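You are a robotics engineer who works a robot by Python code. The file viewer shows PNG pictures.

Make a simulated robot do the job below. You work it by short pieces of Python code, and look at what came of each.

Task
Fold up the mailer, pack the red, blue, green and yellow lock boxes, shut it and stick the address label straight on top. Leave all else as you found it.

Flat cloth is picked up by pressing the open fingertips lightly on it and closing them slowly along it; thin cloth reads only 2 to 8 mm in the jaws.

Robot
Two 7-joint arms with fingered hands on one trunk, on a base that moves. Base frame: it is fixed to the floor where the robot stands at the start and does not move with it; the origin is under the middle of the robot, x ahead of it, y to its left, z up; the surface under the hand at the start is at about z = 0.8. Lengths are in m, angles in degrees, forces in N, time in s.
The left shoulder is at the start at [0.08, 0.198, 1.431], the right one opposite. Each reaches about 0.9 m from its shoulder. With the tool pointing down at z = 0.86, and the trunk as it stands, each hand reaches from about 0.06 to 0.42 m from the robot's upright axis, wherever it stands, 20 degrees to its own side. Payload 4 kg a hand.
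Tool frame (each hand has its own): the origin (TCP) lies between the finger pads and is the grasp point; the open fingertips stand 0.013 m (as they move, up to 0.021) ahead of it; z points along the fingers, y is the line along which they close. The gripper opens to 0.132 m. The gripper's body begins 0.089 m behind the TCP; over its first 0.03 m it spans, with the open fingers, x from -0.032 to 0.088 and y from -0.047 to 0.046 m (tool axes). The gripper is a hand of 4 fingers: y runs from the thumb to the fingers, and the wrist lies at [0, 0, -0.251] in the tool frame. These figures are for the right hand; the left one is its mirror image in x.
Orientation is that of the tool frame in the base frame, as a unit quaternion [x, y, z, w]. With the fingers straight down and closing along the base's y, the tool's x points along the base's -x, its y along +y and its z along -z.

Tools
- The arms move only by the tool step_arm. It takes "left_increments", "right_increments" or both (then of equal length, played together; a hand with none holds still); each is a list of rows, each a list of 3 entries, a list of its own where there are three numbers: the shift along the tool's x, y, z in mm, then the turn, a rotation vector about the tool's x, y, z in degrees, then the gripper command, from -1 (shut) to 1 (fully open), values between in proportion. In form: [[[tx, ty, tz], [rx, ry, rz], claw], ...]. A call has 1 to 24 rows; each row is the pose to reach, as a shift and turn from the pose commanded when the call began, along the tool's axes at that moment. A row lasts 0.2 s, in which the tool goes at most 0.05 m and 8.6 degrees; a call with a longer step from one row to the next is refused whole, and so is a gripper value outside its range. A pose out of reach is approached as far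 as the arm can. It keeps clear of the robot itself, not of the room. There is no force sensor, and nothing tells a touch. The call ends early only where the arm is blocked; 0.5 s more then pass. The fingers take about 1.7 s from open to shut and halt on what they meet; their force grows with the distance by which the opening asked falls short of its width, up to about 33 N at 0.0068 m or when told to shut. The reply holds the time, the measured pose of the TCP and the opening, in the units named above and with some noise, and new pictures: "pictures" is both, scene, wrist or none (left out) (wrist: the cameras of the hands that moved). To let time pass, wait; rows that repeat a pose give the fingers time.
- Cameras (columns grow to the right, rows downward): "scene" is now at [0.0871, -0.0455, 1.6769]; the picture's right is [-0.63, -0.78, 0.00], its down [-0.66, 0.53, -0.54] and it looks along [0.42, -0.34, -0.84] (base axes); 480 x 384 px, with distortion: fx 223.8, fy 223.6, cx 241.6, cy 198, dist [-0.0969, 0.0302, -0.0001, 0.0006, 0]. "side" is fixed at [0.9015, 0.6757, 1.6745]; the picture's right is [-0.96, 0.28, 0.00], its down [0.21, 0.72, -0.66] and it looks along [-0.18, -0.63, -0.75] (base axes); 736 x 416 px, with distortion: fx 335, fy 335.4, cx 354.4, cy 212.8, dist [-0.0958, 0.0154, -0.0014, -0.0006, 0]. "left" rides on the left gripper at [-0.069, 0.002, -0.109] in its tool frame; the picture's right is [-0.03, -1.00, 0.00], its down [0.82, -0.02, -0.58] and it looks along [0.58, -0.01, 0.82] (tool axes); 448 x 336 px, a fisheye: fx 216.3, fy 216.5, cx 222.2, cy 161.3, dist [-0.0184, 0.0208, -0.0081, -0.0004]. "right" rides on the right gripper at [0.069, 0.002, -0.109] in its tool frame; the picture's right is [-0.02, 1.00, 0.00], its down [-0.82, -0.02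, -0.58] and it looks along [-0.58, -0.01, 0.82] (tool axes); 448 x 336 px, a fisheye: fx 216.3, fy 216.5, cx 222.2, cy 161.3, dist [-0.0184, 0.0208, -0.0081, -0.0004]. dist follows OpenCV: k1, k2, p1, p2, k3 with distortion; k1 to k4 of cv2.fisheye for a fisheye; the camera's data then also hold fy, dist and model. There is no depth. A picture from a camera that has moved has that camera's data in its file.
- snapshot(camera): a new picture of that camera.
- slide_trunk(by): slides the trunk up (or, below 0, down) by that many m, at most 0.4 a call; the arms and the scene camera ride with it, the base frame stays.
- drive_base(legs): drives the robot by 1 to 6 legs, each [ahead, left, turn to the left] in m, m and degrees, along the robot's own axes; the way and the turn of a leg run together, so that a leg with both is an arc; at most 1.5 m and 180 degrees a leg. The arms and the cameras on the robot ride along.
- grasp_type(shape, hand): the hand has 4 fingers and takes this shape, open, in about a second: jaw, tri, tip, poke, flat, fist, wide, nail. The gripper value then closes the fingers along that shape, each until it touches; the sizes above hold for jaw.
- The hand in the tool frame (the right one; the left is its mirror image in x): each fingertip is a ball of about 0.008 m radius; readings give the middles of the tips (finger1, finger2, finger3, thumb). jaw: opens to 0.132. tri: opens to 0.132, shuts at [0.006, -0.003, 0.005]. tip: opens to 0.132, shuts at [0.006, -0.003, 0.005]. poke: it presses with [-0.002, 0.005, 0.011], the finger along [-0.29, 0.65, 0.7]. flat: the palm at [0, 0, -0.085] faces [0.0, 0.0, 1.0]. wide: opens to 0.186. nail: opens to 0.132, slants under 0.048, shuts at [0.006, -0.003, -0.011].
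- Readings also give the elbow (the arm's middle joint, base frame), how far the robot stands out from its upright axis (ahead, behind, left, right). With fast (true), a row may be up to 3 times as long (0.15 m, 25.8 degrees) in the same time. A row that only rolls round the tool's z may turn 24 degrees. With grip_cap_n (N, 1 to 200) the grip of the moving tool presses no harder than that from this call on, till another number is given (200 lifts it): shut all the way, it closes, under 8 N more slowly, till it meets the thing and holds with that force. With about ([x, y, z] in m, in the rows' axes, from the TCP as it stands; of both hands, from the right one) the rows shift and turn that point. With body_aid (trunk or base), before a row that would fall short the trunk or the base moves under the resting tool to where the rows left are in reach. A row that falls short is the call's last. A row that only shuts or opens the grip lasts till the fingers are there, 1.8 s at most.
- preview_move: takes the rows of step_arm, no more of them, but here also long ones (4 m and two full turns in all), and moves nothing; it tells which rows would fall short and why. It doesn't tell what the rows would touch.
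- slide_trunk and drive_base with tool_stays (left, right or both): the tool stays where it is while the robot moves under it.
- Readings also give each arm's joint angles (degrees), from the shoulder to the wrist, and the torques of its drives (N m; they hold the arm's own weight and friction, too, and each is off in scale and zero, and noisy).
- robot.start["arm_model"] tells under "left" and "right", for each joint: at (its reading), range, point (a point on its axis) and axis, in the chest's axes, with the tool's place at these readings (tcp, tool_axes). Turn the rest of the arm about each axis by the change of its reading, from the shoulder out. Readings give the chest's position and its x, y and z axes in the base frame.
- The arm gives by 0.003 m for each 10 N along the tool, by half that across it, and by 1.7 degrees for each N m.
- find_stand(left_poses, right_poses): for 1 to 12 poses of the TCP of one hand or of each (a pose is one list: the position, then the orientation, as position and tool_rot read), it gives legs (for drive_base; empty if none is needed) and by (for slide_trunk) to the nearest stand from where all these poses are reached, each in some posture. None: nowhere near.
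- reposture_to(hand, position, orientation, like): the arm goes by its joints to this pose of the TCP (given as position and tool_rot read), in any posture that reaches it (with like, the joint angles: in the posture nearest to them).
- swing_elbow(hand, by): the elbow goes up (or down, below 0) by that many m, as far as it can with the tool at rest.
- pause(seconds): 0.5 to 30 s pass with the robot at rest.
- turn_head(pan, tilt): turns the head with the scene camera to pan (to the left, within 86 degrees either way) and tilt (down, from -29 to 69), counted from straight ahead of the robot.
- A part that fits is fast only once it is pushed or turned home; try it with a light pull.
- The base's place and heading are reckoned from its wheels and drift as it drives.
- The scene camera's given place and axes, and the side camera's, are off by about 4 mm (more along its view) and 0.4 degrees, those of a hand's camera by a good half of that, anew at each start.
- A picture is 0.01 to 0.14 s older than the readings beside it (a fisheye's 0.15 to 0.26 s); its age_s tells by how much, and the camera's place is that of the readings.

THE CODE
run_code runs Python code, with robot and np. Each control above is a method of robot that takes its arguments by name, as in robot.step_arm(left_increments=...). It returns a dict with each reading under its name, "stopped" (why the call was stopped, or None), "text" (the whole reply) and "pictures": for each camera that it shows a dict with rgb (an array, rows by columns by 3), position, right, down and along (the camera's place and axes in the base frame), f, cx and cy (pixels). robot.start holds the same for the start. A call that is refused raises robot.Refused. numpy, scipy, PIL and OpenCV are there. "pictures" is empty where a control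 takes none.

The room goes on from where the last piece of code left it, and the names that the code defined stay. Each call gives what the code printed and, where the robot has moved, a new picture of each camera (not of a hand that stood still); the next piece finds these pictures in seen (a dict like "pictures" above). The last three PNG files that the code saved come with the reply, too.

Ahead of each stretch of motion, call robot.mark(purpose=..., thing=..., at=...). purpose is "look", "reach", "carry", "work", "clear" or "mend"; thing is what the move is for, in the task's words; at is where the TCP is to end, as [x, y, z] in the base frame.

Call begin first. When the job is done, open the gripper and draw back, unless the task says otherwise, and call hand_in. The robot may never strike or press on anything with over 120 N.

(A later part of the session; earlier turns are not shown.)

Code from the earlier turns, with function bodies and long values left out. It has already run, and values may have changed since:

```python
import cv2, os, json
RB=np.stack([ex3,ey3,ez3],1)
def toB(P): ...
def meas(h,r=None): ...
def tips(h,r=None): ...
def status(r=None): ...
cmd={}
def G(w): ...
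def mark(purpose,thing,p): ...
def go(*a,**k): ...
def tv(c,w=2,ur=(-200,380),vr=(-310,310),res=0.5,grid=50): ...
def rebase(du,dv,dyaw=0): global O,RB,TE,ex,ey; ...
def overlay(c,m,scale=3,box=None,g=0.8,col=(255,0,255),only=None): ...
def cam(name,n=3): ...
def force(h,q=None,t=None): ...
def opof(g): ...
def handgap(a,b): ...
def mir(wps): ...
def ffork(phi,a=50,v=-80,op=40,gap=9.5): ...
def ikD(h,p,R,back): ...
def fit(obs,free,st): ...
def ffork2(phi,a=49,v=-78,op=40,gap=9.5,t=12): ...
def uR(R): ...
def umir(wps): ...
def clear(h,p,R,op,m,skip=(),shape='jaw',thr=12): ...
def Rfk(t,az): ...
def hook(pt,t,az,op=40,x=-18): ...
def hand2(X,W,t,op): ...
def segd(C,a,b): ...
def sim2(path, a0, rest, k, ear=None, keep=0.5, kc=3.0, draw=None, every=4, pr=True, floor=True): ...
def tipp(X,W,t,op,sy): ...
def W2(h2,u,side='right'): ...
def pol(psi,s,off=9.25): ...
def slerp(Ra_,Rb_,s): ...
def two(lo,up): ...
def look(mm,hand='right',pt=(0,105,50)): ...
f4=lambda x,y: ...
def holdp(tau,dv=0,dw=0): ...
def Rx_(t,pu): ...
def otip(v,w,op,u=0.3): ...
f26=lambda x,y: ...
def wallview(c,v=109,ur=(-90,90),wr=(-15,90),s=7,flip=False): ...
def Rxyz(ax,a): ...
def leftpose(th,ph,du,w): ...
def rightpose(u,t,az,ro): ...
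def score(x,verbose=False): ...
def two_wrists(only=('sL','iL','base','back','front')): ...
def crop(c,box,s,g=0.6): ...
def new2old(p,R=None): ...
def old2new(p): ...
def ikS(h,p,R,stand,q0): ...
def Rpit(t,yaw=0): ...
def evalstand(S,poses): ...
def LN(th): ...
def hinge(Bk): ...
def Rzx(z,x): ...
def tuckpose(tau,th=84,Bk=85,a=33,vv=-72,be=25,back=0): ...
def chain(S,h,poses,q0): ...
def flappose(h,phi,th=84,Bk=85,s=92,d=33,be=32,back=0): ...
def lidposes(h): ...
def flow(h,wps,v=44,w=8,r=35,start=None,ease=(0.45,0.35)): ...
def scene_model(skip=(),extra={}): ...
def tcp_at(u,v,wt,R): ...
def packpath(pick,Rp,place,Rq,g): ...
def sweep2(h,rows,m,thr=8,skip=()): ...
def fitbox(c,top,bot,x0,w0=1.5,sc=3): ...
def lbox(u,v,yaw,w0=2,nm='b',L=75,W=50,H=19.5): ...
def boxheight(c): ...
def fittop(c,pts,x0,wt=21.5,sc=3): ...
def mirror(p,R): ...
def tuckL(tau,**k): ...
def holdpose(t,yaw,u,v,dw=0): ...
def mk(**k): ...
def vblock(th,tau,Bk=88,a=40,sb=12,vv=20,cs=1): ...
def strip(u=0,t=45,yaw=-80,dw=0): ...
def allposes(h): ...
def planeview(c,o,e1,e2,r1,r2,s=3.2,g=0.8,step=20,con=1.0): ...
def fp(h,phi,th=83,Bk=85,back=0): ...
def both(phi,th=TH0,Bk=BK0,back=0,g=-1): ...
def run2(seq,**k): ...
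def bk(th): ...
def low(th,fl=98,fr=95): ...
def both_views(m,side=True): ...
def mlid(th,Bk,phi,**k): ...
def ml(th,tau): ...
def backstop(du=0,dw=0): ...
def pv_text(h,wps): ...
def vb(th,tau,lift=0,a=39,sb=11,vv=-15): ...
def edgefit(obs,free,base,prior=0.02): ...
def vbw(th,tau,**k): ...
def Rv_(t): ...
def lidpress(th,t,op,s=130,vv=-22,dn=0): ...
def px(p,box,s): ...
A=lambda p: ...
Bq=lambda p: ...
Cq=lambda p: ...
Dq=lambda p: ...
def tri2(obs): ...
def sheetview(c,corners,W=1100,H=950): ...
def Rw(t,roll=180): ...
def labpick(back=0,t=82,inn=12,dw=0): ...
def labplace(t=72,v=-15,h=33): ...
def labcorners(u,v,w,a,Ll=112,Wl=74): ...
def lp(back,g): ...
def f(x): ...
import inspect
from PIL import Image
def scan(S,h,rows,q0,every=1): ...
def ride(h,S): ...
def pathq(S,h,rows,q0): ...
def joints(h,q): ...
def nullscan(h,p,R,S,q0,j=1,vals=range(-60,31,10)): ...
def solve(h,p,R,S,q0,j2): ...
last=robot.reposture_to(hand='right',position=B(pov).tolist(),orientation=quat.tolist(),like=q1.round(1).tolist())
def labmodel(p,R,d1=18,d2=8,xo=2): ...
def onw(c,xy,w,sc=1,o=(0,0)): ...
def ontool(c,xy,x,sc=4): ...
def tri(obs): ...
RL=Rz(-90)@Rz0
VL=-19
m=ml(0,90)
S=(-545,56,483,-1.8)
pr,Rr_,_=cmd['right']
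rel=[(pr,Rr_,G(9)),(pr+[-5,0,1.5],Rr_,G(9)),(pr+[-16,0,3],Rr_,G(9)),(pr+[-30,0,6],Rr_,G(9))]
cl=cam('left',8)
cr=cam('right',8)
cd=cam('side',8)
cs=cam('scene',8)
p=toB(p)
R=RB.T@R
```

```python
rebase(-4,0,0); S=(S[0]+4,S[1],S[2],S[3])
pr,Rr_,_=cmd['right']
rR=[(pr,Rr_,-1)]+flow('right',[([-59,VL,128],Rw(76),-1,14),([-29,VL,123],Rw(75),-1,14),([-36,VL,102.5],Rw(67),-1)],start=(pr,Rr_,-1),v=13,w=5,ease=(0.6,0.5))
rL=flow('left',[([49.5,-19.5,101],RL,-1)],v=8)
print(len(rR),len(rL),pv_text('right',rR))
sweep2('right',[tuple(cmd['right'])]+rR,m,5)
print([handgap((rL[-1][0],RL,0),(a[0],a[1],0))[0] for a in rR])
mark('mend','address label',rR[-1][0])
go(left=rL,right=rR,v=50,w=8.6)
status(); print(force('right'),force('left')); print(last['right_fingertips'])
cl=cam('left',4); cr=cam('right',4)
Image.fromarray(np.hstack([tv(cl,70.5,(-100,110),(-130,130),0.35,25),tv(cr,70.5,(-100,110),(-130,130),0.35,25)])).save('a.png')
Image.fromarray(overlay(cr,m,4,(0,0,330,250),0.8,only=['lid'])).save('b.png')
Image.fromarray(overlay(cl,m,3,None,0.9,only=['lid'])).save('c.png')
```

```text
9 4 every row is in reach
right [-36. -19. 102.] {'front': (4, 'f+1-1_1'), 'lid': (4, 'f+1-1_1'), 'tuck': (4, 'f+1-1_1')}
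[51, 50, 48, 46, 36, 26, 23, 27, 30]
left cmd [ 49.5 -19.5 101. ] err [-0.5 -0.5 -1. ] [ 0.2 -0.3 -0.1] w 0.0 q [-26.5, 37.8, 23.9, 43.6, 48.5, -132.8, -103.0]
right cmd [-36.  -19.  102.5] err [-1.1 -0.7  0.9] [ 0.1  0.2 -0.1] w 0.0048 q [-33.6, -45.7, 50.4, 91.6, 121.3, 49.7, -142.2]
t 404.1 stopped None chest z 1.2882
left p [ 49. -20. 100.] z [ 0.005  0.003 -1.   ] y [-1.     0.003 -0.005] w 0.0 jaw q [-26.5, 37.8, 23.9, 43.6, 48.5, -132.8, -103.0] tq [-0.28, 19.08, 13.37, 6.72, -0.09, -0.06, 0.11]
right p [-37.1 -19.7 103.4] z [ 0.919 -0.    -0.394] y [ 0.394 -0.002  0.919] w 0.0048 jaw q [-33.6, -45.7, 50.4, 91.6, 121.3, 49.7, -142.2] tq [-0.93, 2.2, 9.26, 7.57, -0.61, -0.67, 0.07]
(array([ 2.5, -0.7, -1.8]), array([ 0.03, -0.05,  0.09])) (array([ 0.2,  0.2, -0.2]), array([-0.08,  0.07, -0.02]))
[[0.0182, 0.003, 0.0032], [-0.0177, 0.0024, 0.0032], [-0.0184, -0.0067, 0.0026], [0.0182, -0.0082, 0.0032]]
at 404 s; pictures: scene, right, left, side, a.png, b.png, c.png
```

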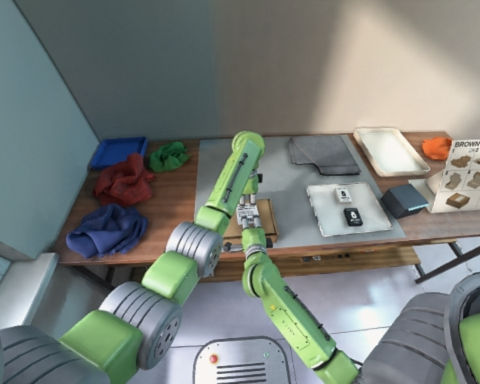

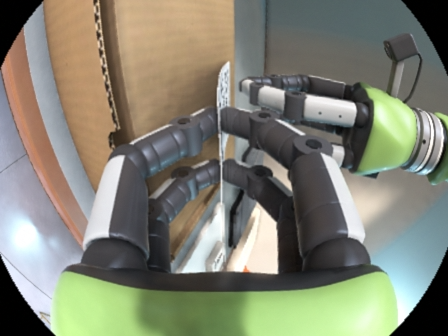

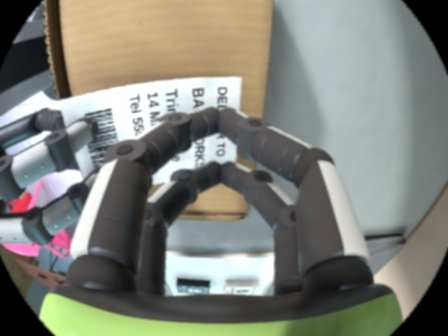

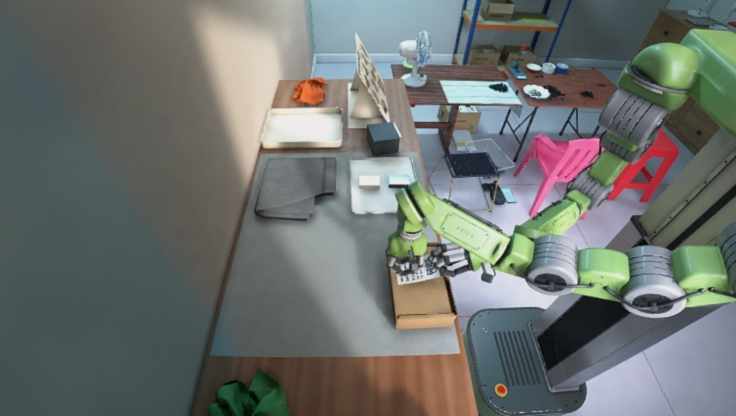

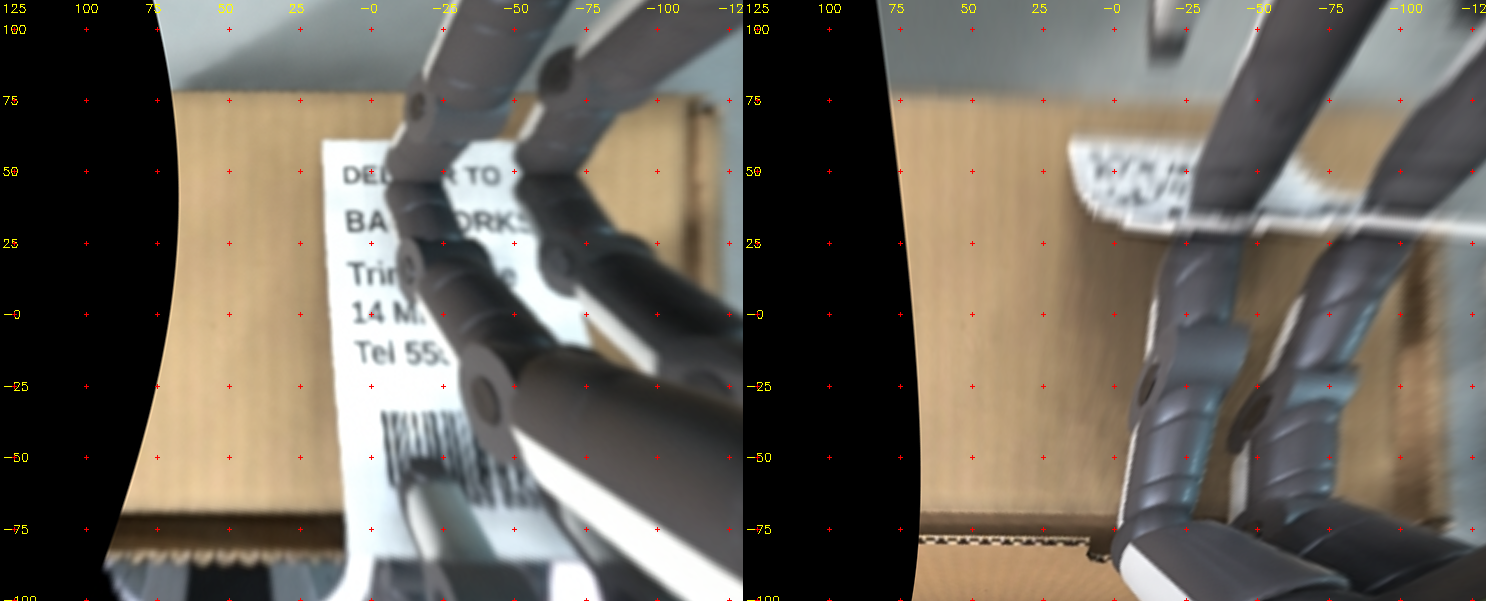

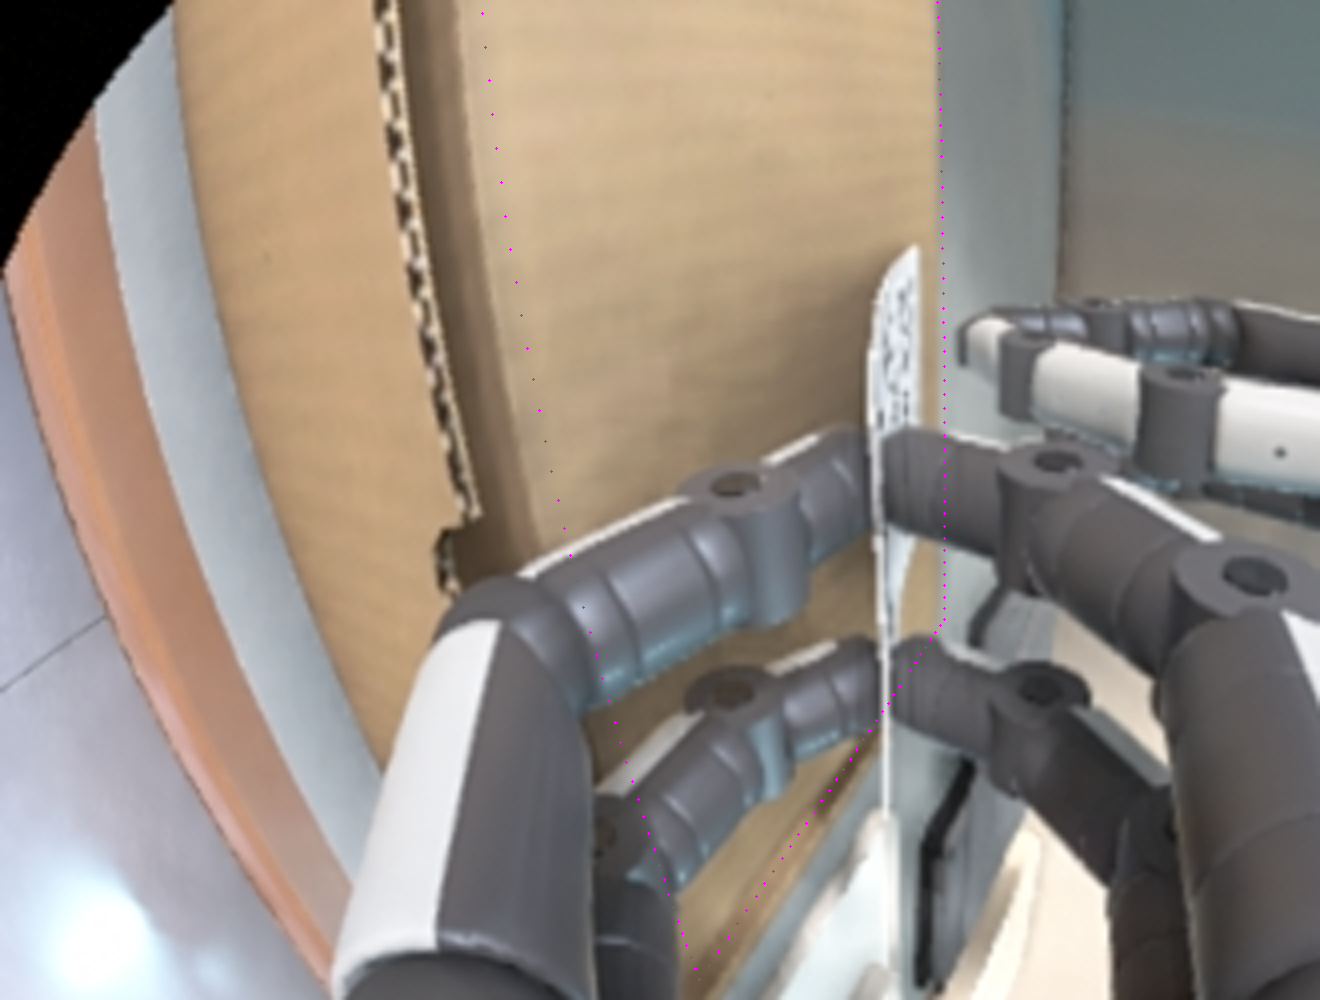

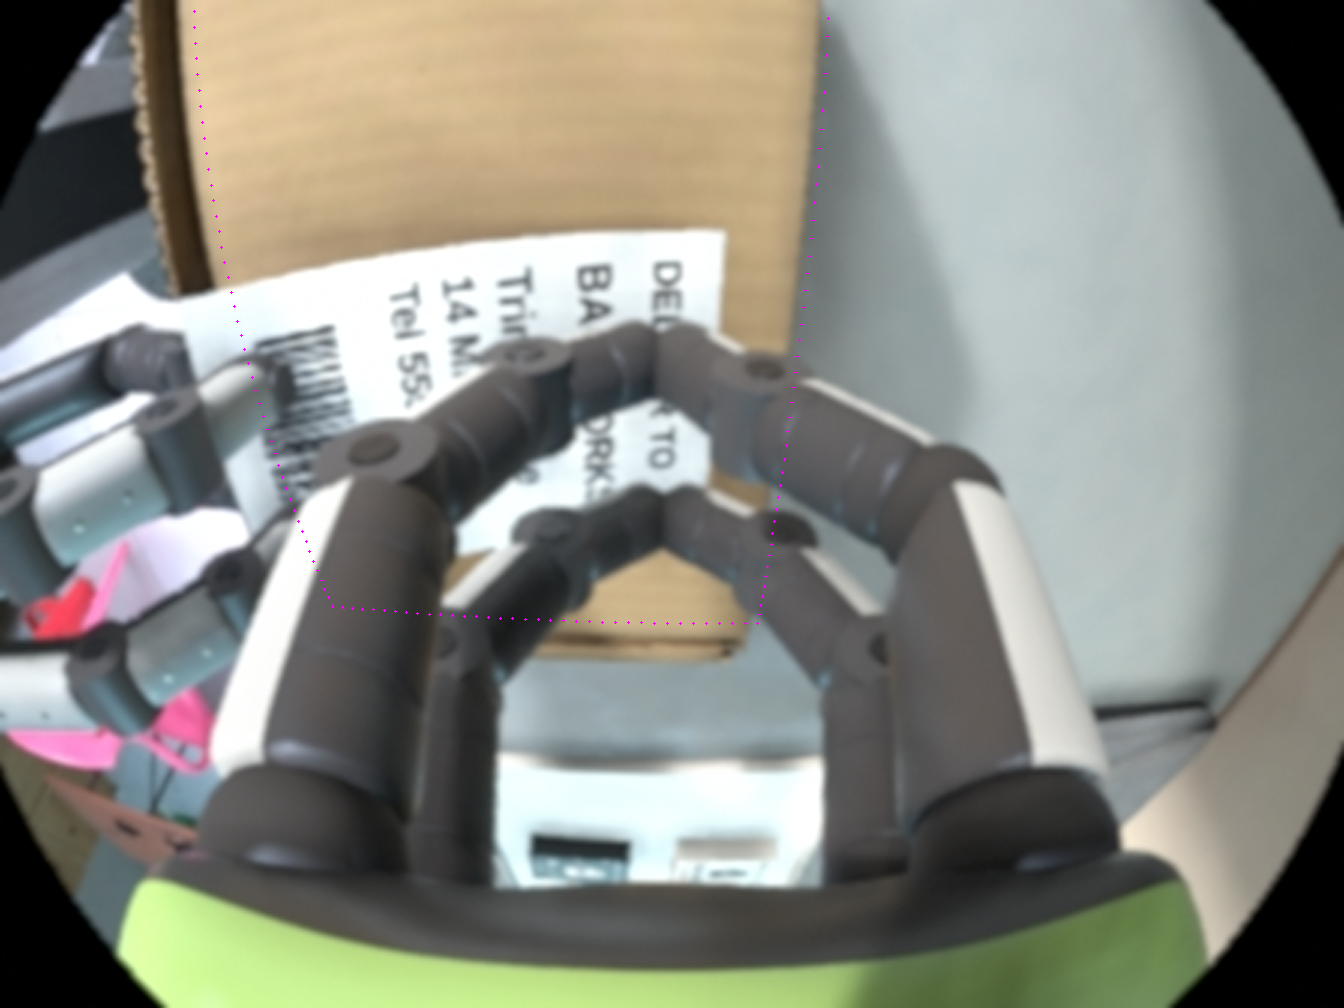

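```python
pp=np.array([49,-19.5,78.5])
mark('work','address label',pp)
go(left=[([49,-19.5,92],RL,-1),([49,-19.5,84.5],RL,-1),([49,-19.5,81],RL,-1),(pp,RL,-1)],v=50)
print(force('left'),force('right')); print(tips('left').round(1))
pr,Rr_,_=cmd['right']; yy=Rr_[:,1]
rel=[(pr+yy*d+[-e,0,0],Rr_,G(o)) for d,e,o in ((2.5,0,10),(6.5,0,20),(10.5,0,30),(14,0,38))]
sweep2('right',[tuple(cmd['right'])]+rel,m,4)
print([handgap((pp+[0,0,4],RL,0),(a[0],a[1],opof(a[2])))[0] for a in rel])
cl=cam('left',4); cr=cam('right',4)
Image.fromarray(overlay(cr,m,4,(0,0,330,250),0.8,only=['lid'])).save('b.png')
Image.fromarray(overlay(cl,m,3,None,0.9,only=['lid'])).save('c.png')
```

```text
left cmd [ 49.  -19.5  78.5] err [-1.  -0.1  6.5] [ 0.2 -0.5 -0.1] w 0.0 q [-26.5, 38.2, 21.3, 43.6, 45.8, -128.8, -105.6]
(array([-4. ,  2.1, 11.2]), array([-0.09,  0.02,  0.02])) (array([-0.3, -0.8, -1.4]), array([-0.03, -0.02, -0.12]))
[[ 41.7  -1.5  80. ]
 [ 44.2 -38.1  80.8]
 [ 53.9 -37.7  80.7]
 [ 52.2  -1.1  81.2]]
right [-36. -19. 104.] {'front': (2, 'f+1-1_1'), 'lid': (2, 'f+1-1_1'), 'tuck': (2, 'f+1-1_1')}
right [-35. -19. 105.] {'front': (4, 'f+1-1_1'), 'lid': (3, 'f+1-1_1'), 'tuck': (3, 'f+1-1_1')}
right [-34. -19. 107.] {'front': (2, 'f+1-1_1'), 'lid': (1, 'f+1-1_1'), 'tuck': (1, 'f+1-1_1')}
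right [-33. -19. 108.] {'front': (4, 'f+1-1_1'), 'lid': (2, 'f+1-1_1'), 'tuck': (3, 'f+1-1_1')}
right [-33. -19. 110.] {'front': (2, 'f+1-1_1'), 'lid': (0, 'f+1-1_1'), 'tuck': (1, 'f+1-1_1')}
right [-32. -19. 112.] {'lid': (2, 'f+1-1_1'), 'tuck': (2, 'f+1-1_1')}
right [-31. -19. 114.] {'front': (3, 'f+1-1_1'), 'lid': (0, 'f+1-1_1'), 'tuck': (1, 'f+1-1_1')}
right [-31. -19. 115.] {'lid': (2, 'f+1-1_1'), 'tuck': (3, 'f+1-1_1')}
[18, 13, 10, 8]
at 405 s; pictures: scene, left, side, b.png, c.png
```

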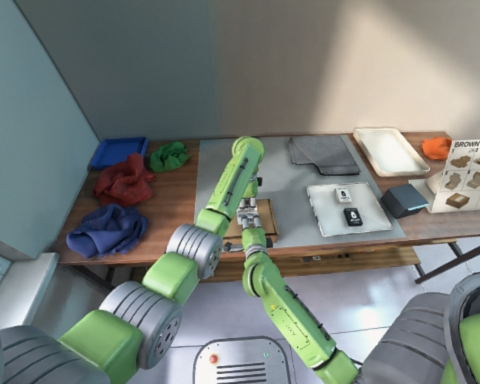

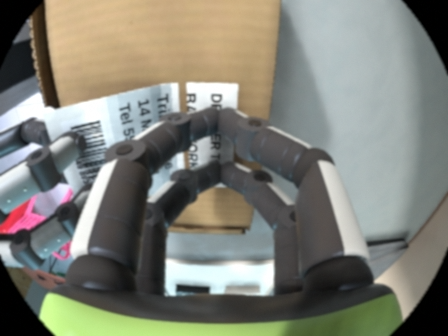

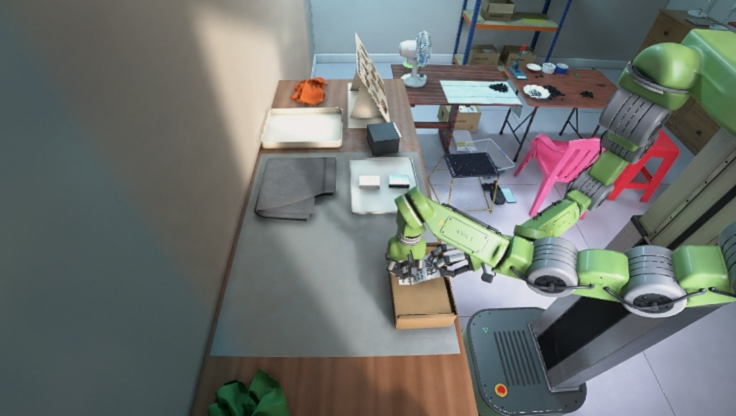

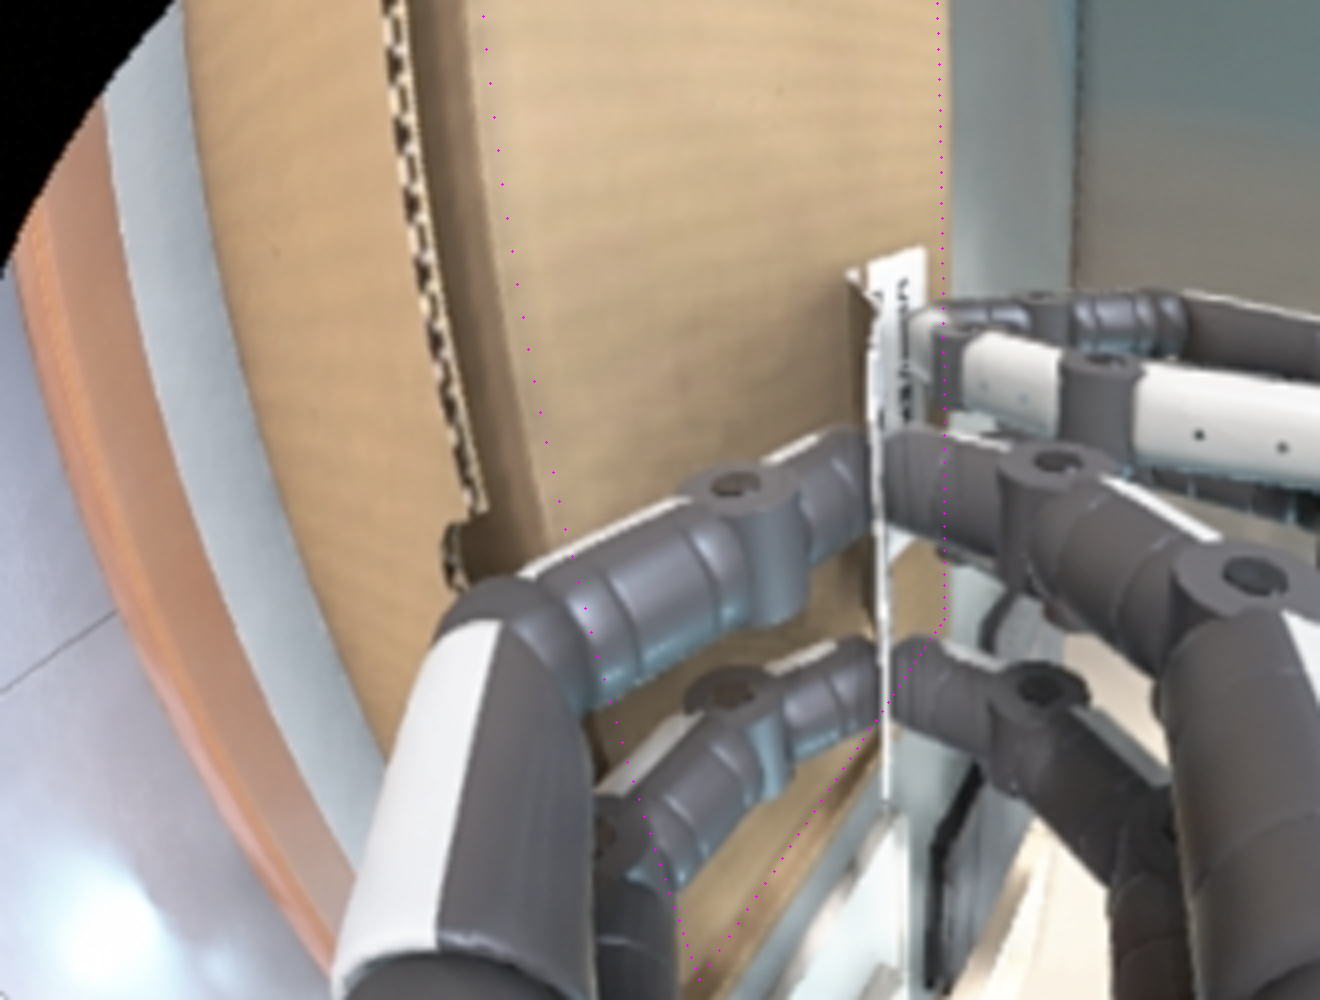

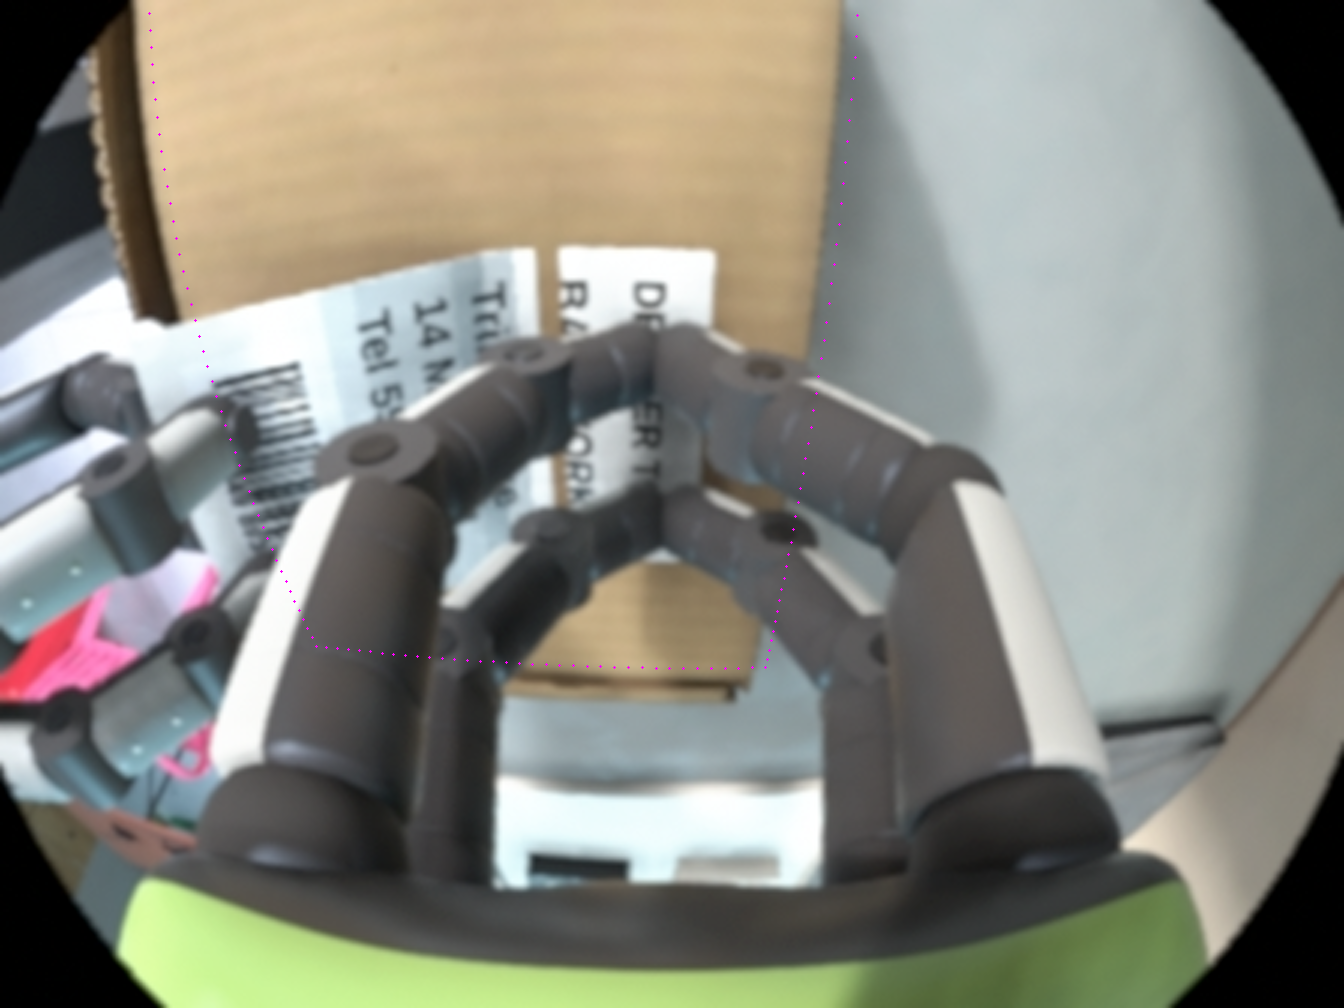

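```python
rel=[(pr+yy*d+[-e,0,0],Rr_,G(o)) for d,e,o in ((3,0,10),(7.5,0,20),(12,0.5,30),(15.5,1,38))]
mark('clear','address label',rel[-1][0])
go(right=rel,v=50)
status(); print(force('left'),force('right')); print(last['right_fingertips']); print(tips('right').round(1))
cl=cam('left',4); cr=cam('right',4)
Image.fromarray(overlay(cr,m,4,(0,0,330,250),0.8,only=['lid'])).save('b.png')
Image.fromarray(overlay(cl,m,3,None,0.9,only=['lid'])).save('c.png')
```

```text
right cmd [-30.9 -19.  116.8] err [ 1.7 -1.3 -0.6] [ 0.3  0.1 -0.1] w 0.0241 q [-32.6, -45.6, 52.4, 91.5, 123.6, 50.7, -145.7]
t 407.1 stopped None chest z 1.2876
left p [ 50.7 -20.5  83.6] z [ 0.008  0.004 -1.   ] y [-1.    -0.    -0.008] w 0.0 jaw q [-26.5, 38.4, 21.3, 43.5, 45.8, -128.8, -105.6] tq [0.08, 13.06, 8.72, 3.78, -0.22, 0.13, 0.05]
right p [-29.2 -20.3 116.2] z [ 0.919 -0.001 -0.393] y [ 0.393 -0.005  0.919] w 0.0241 jaw q [-32.6, -45.6, 52.4, 91.5, 123.6, 50.7, -145.7] tq [-0.64, 2.37, 10.4, 8.28, -0.82, -0.88, 0.0]
(array([-1.8,  0.5, 11.3]), array([-0.05,  0.1 ,  0.03])) (array([ 3.5,  0.2, -3.2]), array([ 0.06, -0.02, -0.01]))
[[0.0177, -0.0009, -0.0038], [-0.0176, 0.0013, -0.0024], [-0.018, -0.012, 0.0012], [0.0178, -0.0143, 0.0013]]
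[[-33.   -2.6 116.9]
 [-31.  -37.9 118.3]
 [-32.9 -38.2 104.6]
 [-33.6  -2.4 102.6]]
at 407 s; pictures: scene, right, side, b.png, c.png
```

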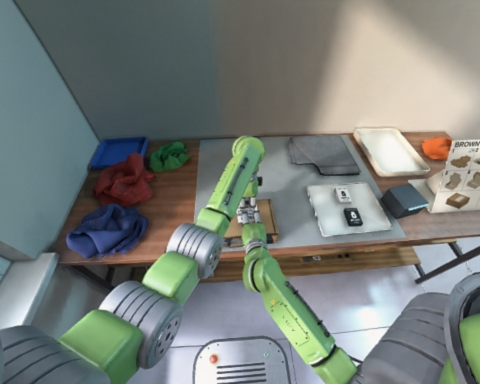

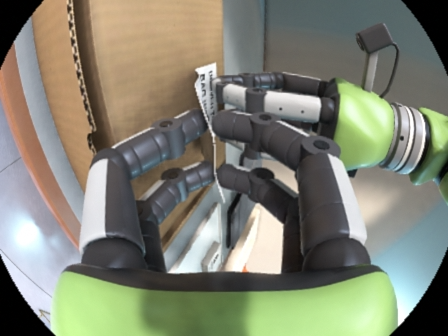

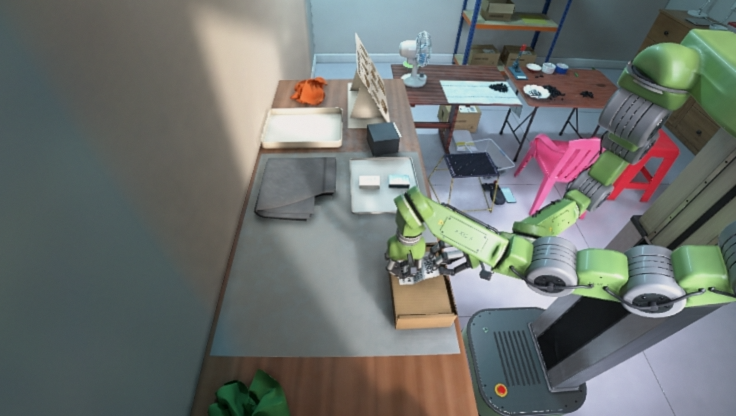

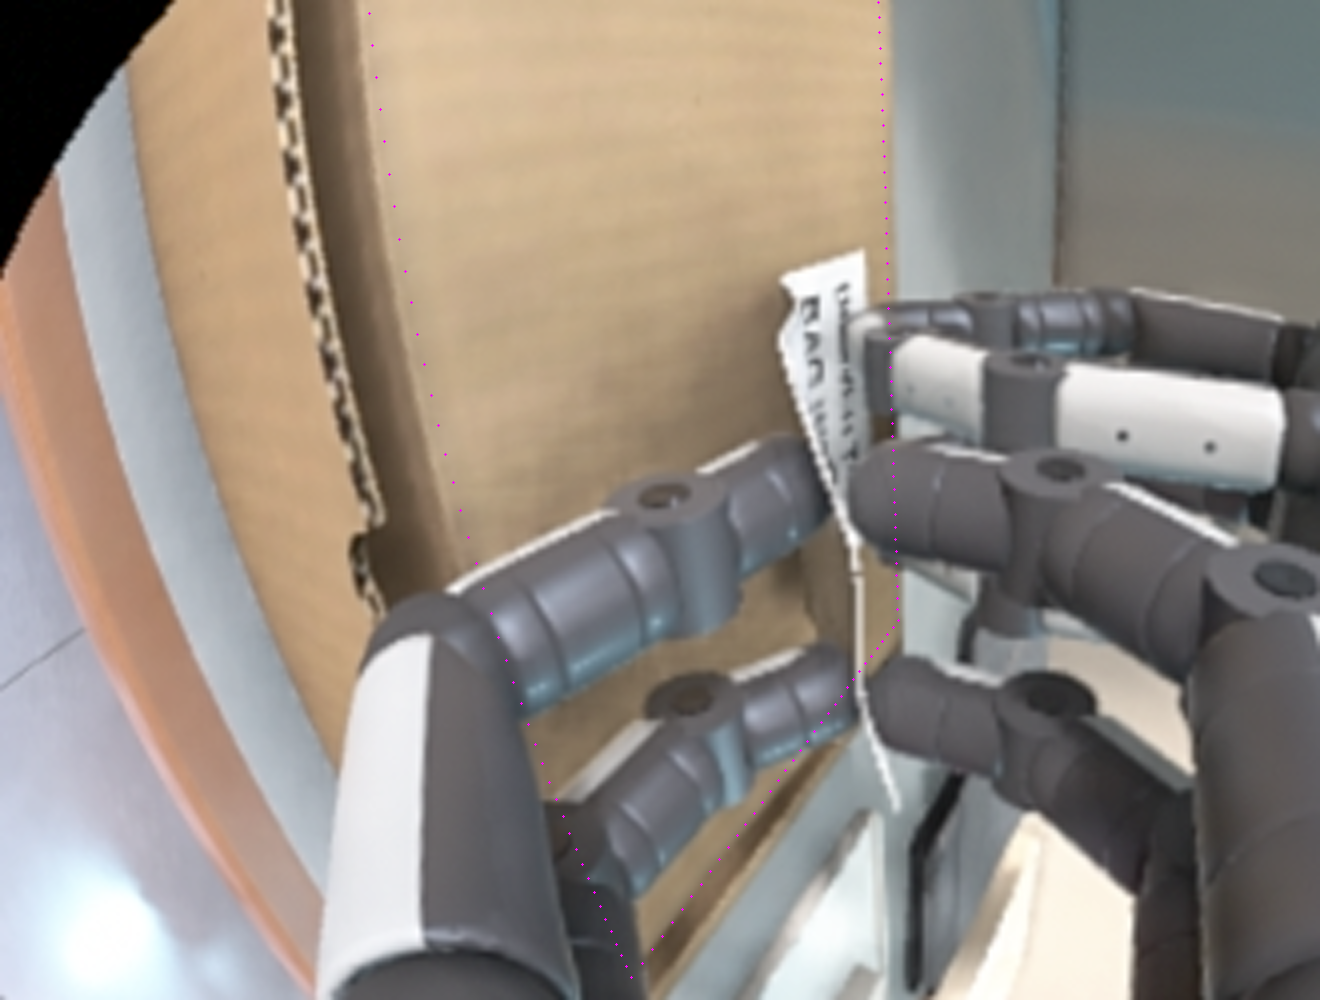

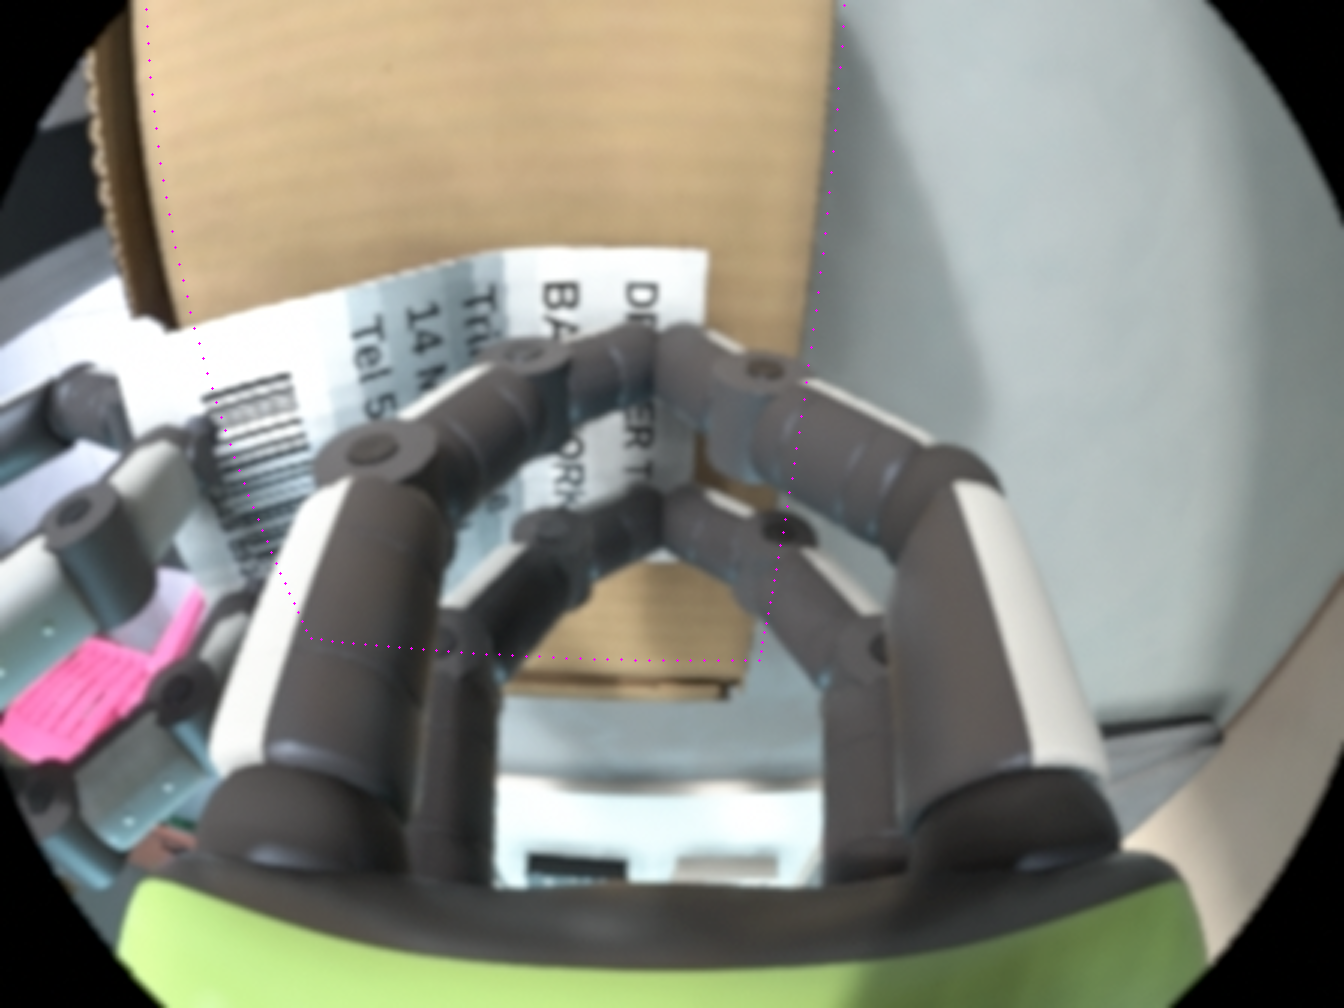

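```python
r=robot.snapshot(camera='right'); print(r['text'])
```

```text
taken
at 407 s; pictures: none, as the robot has not moved
```

```python
last=robot.pause(seconds=0.5)
status(); print(force('left'),force('right')); print(last['right_fingertips']); print(last['text'][:1500])
cr=cam('right',4)
Image.fromarray(overlay(cr,m,4,(0,0,448,300),0.8,only=['lid'])).save('b.png')
```

```text
t 407.6 stopped None chest z 1.2874
left p [ 50.6 -20.5  83.3] z [ 0.012  0.003 -1.   ] y [-1.     0.003 -0.012] w 0.0 jaw q [-26.5, 38.3, 21.1, 43.6, 45.6, -128.5, -105.9] tq [-0.2, 13.39, 8.65, 3.91, 0.03, -0.08, 0.1]
right p [-31.3 -20.2 118.3] z [ 0.919 -0.    -0.394] y [ 0.394 -0.002  0.919] w 0.0215 jaw q [-32.8, -46.0, 52.5, 91.8, 123.4, 50.9, -145.8] tq [-0.21, 3.17, 9.21, 6.95, -0.54, -0.78, 0.11]
(array([ 0.8, -0. ,  9.3]), array([ 0.01,  0.05, -0.01])) (array([-3.3, -0.8,  0.9]), array([-0.02,  0.02,  0.03]))
[[0.0174, 0.0096, 0.003], [-0.0179, 0.0098, 0.0038], [-0.018, -0.0168, 0.0039], [0.0177, -0.0201, 0.0044]]
time: 407.6
left_position: [0.6386, 0.2462, 0.8833]
left_tool_rot: [-0.618, 0.786, -0.004, 0.005]
left_grip_width: 0.0
left_shape: jaw
left_fingertips: [[-0.0181, 0.0064, 0.005], [0.0185, 0.0039, 0.0041], [0.0181, -0.0058, 0.0043], [-0.0185, -0.0041, 0.0039]]
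left_joint angles: [-26.5, 38.3, 21.1, 43.6, 45.6, -128.5, -105.9]
left_joint torques: [-0.2, 13.39, 8.65, 3.91, 0.03, -0.08, 0.1]
left_elbow: [0.4059, 0.4509, 1.1027]
right_position: [0.559, 0.2656, 0.9183]
right_tool_rot: [0.656, 0.516, 0.341, 0.432]
right_grip_width: 0.0215
right_shape: jaw
right_fingertips: [[0.0174, 0.0096, 0.003], [-0.0179, 0.0098, 0.0038], [-0.018, -0.0168, 0.0039], [0.0177, -0.0201, 0.0044]]
right_joint angles: [-32.8, -46.0, 52.5, 91.8, 123.4, 50.9, -145.8]
right_joint torques: [-0.21, 3.17, 9.21, 6.95, -0.54, -0.78, 0.11]
right_elbow: [0.041, 0.2282, 1.0073]
trunk travel left (down, up): [-0.698, 0.142]
robot x, y, heading: [0.0809, 0.4592, -15.4]
stands out: [0.649, 0.275, 0.288, 0.344]
chest position: [0.0783, 0.4594, 1.2874]
chest axes: [[0.9645, -0.2641, -0.0008], [0.2641, 0.9645, 0.0007], [0.0006, -0.0008, 1.0]]
head pan, tilt: [-4.1, 52.0]
at 408 s; pictures: scene, side, b.png
```

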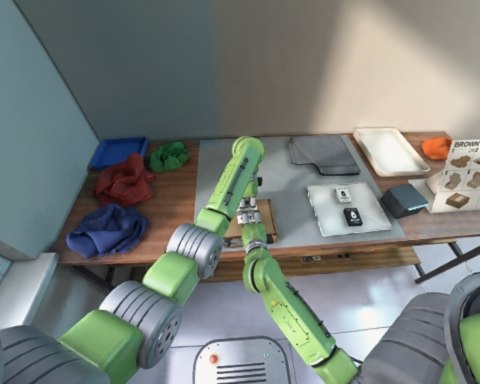

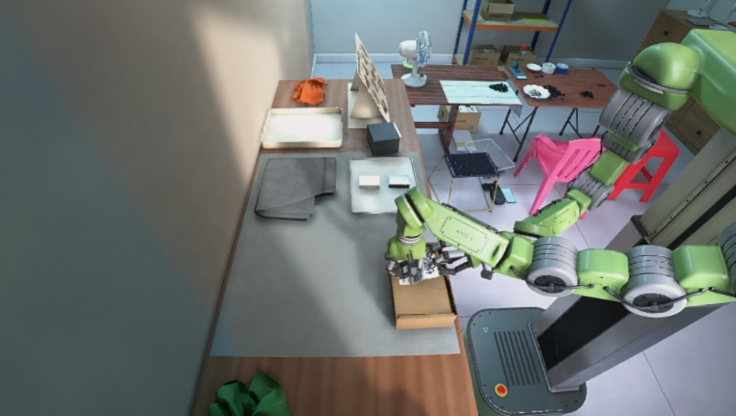

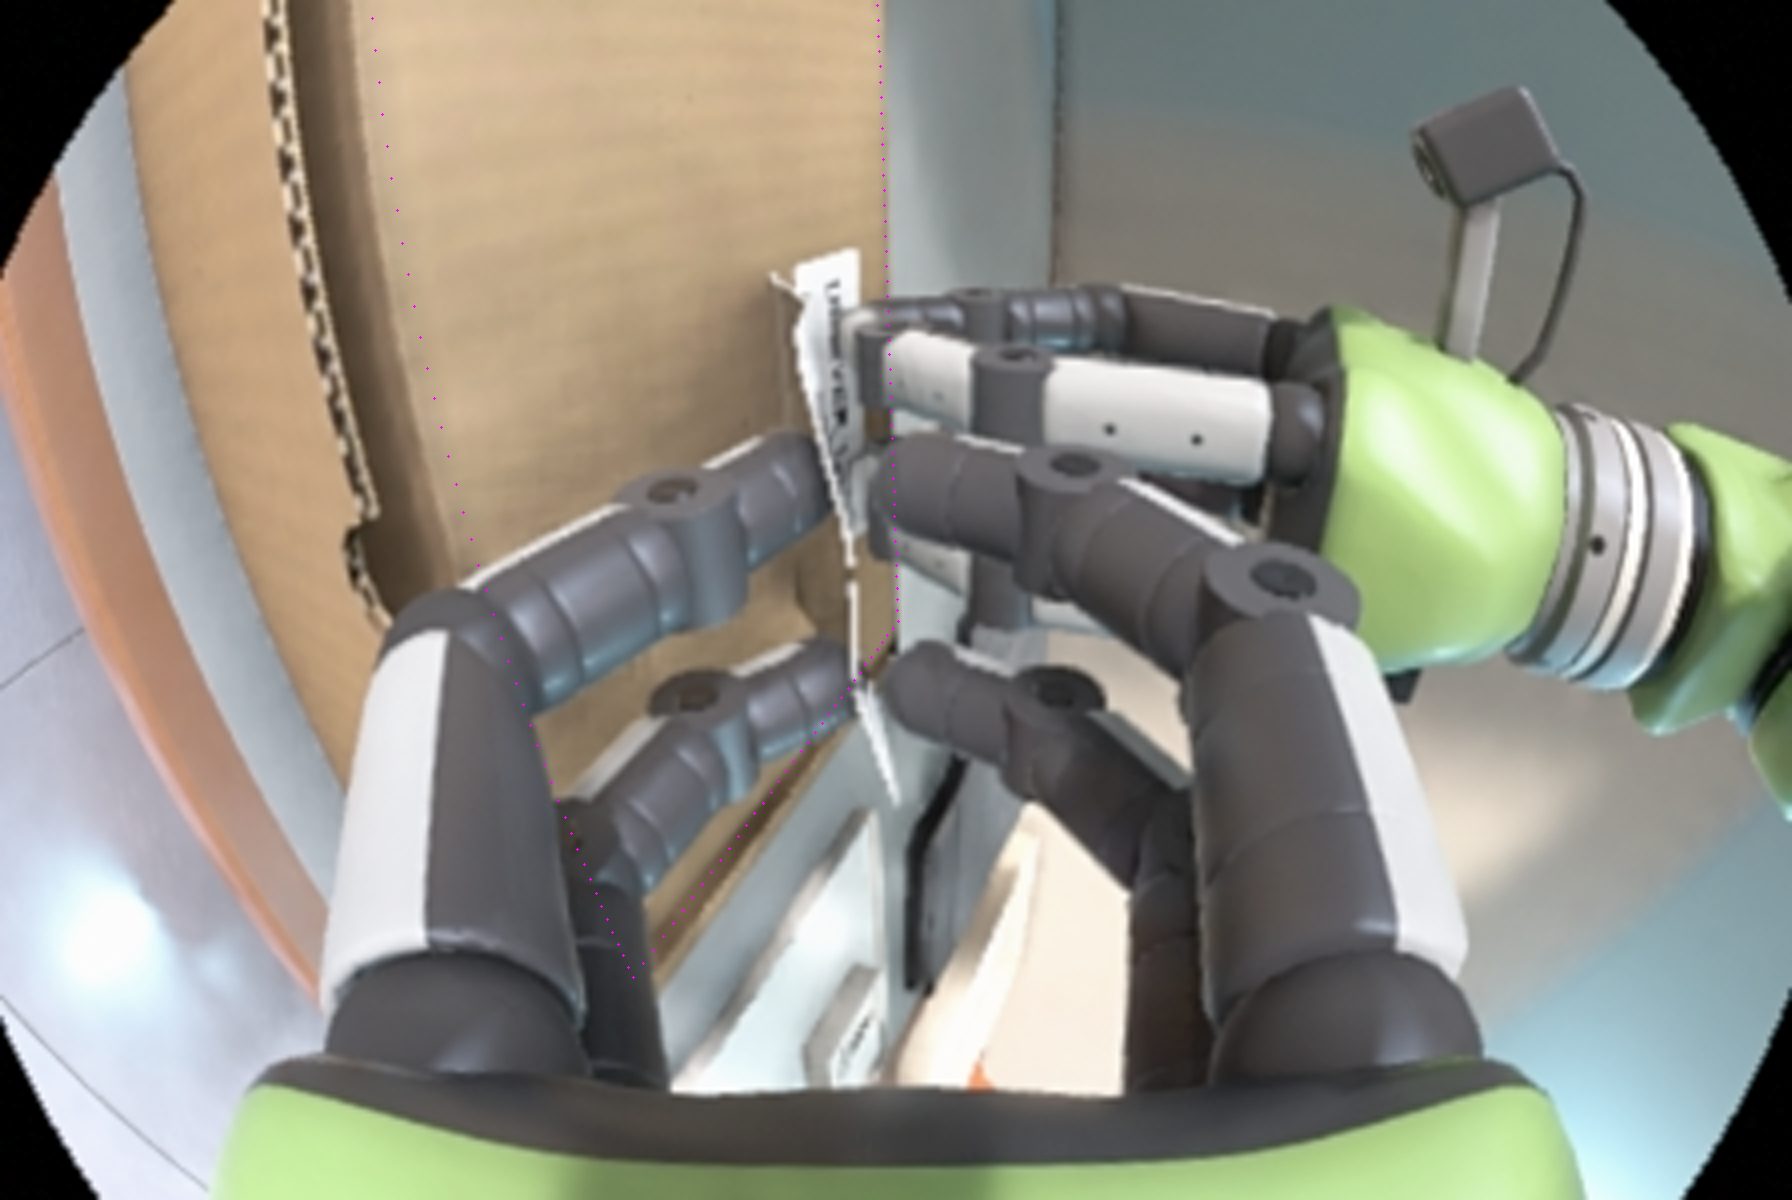

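```python
ims=[]
for i in range(5):
    last=robot.pause(seconds=0.5+0.03*i)
    T=np.array(last['right_fingertips'])*1000
    print(last['time'],last['right_grip_width'],T[:,1].round(1),T[:,2].round(1),toB(meas('right')[0]).round(1),force('right')[0].round(1),force('left')[0].round(1))
    c=cam('right',1); ims.append(crop(c,(170,50,260,215),3,0.9))
Image.fromarray(np.hstack(ims)).save('a.png')
cl=cam('left',4); Image.fromarray(overlay(cl,m,3,None,1.1,only=['lid'])).save('c.png')
```

```text
408.1 0.024 [ 12.9  14.  -19.5 -22.9] [4.1 5.6 5.2 5.2] [-31.1 -20.2 118.1] [-1.3 -0.9 -0. ] [ 0.2 -0.   9.9]
408.6 0.0257 [ 13.6  14.  -22.6 -22.9] [4.5 5.6 4.6 5.2] [-31.  -20.1 118.1] [ 0.4 -0.6 -0.6] [0.2 0.2 9.9]
409.2 0.0258 [ 13.6  14.5 -22.6 -22.9] [4.5 5.1 4.6 5.2] [-31.  -20.1 118.1] [-0.6 -0.5 -0.4] [0.6 0.1 9.5]
409.8 0.0258 [ 13.6  14.5 -22.6 -22.9] [4.5 5.1 4.6 5.2] [-31.  -20.1 118.1] [-0.5 -0.5 -0.3] [ 0.1  0.  10. ]
410.4 0.0258 [ 13.6  14.5 -22.6 -22.9] [4.5 5.1 4.6 5.2] [-31.  -20.1 118.1] [ 0.2 -0.6 -0.5] [0.6 0.3 9.8]
at 410 s; pictures: scene, right, side, a.png, c.png
```

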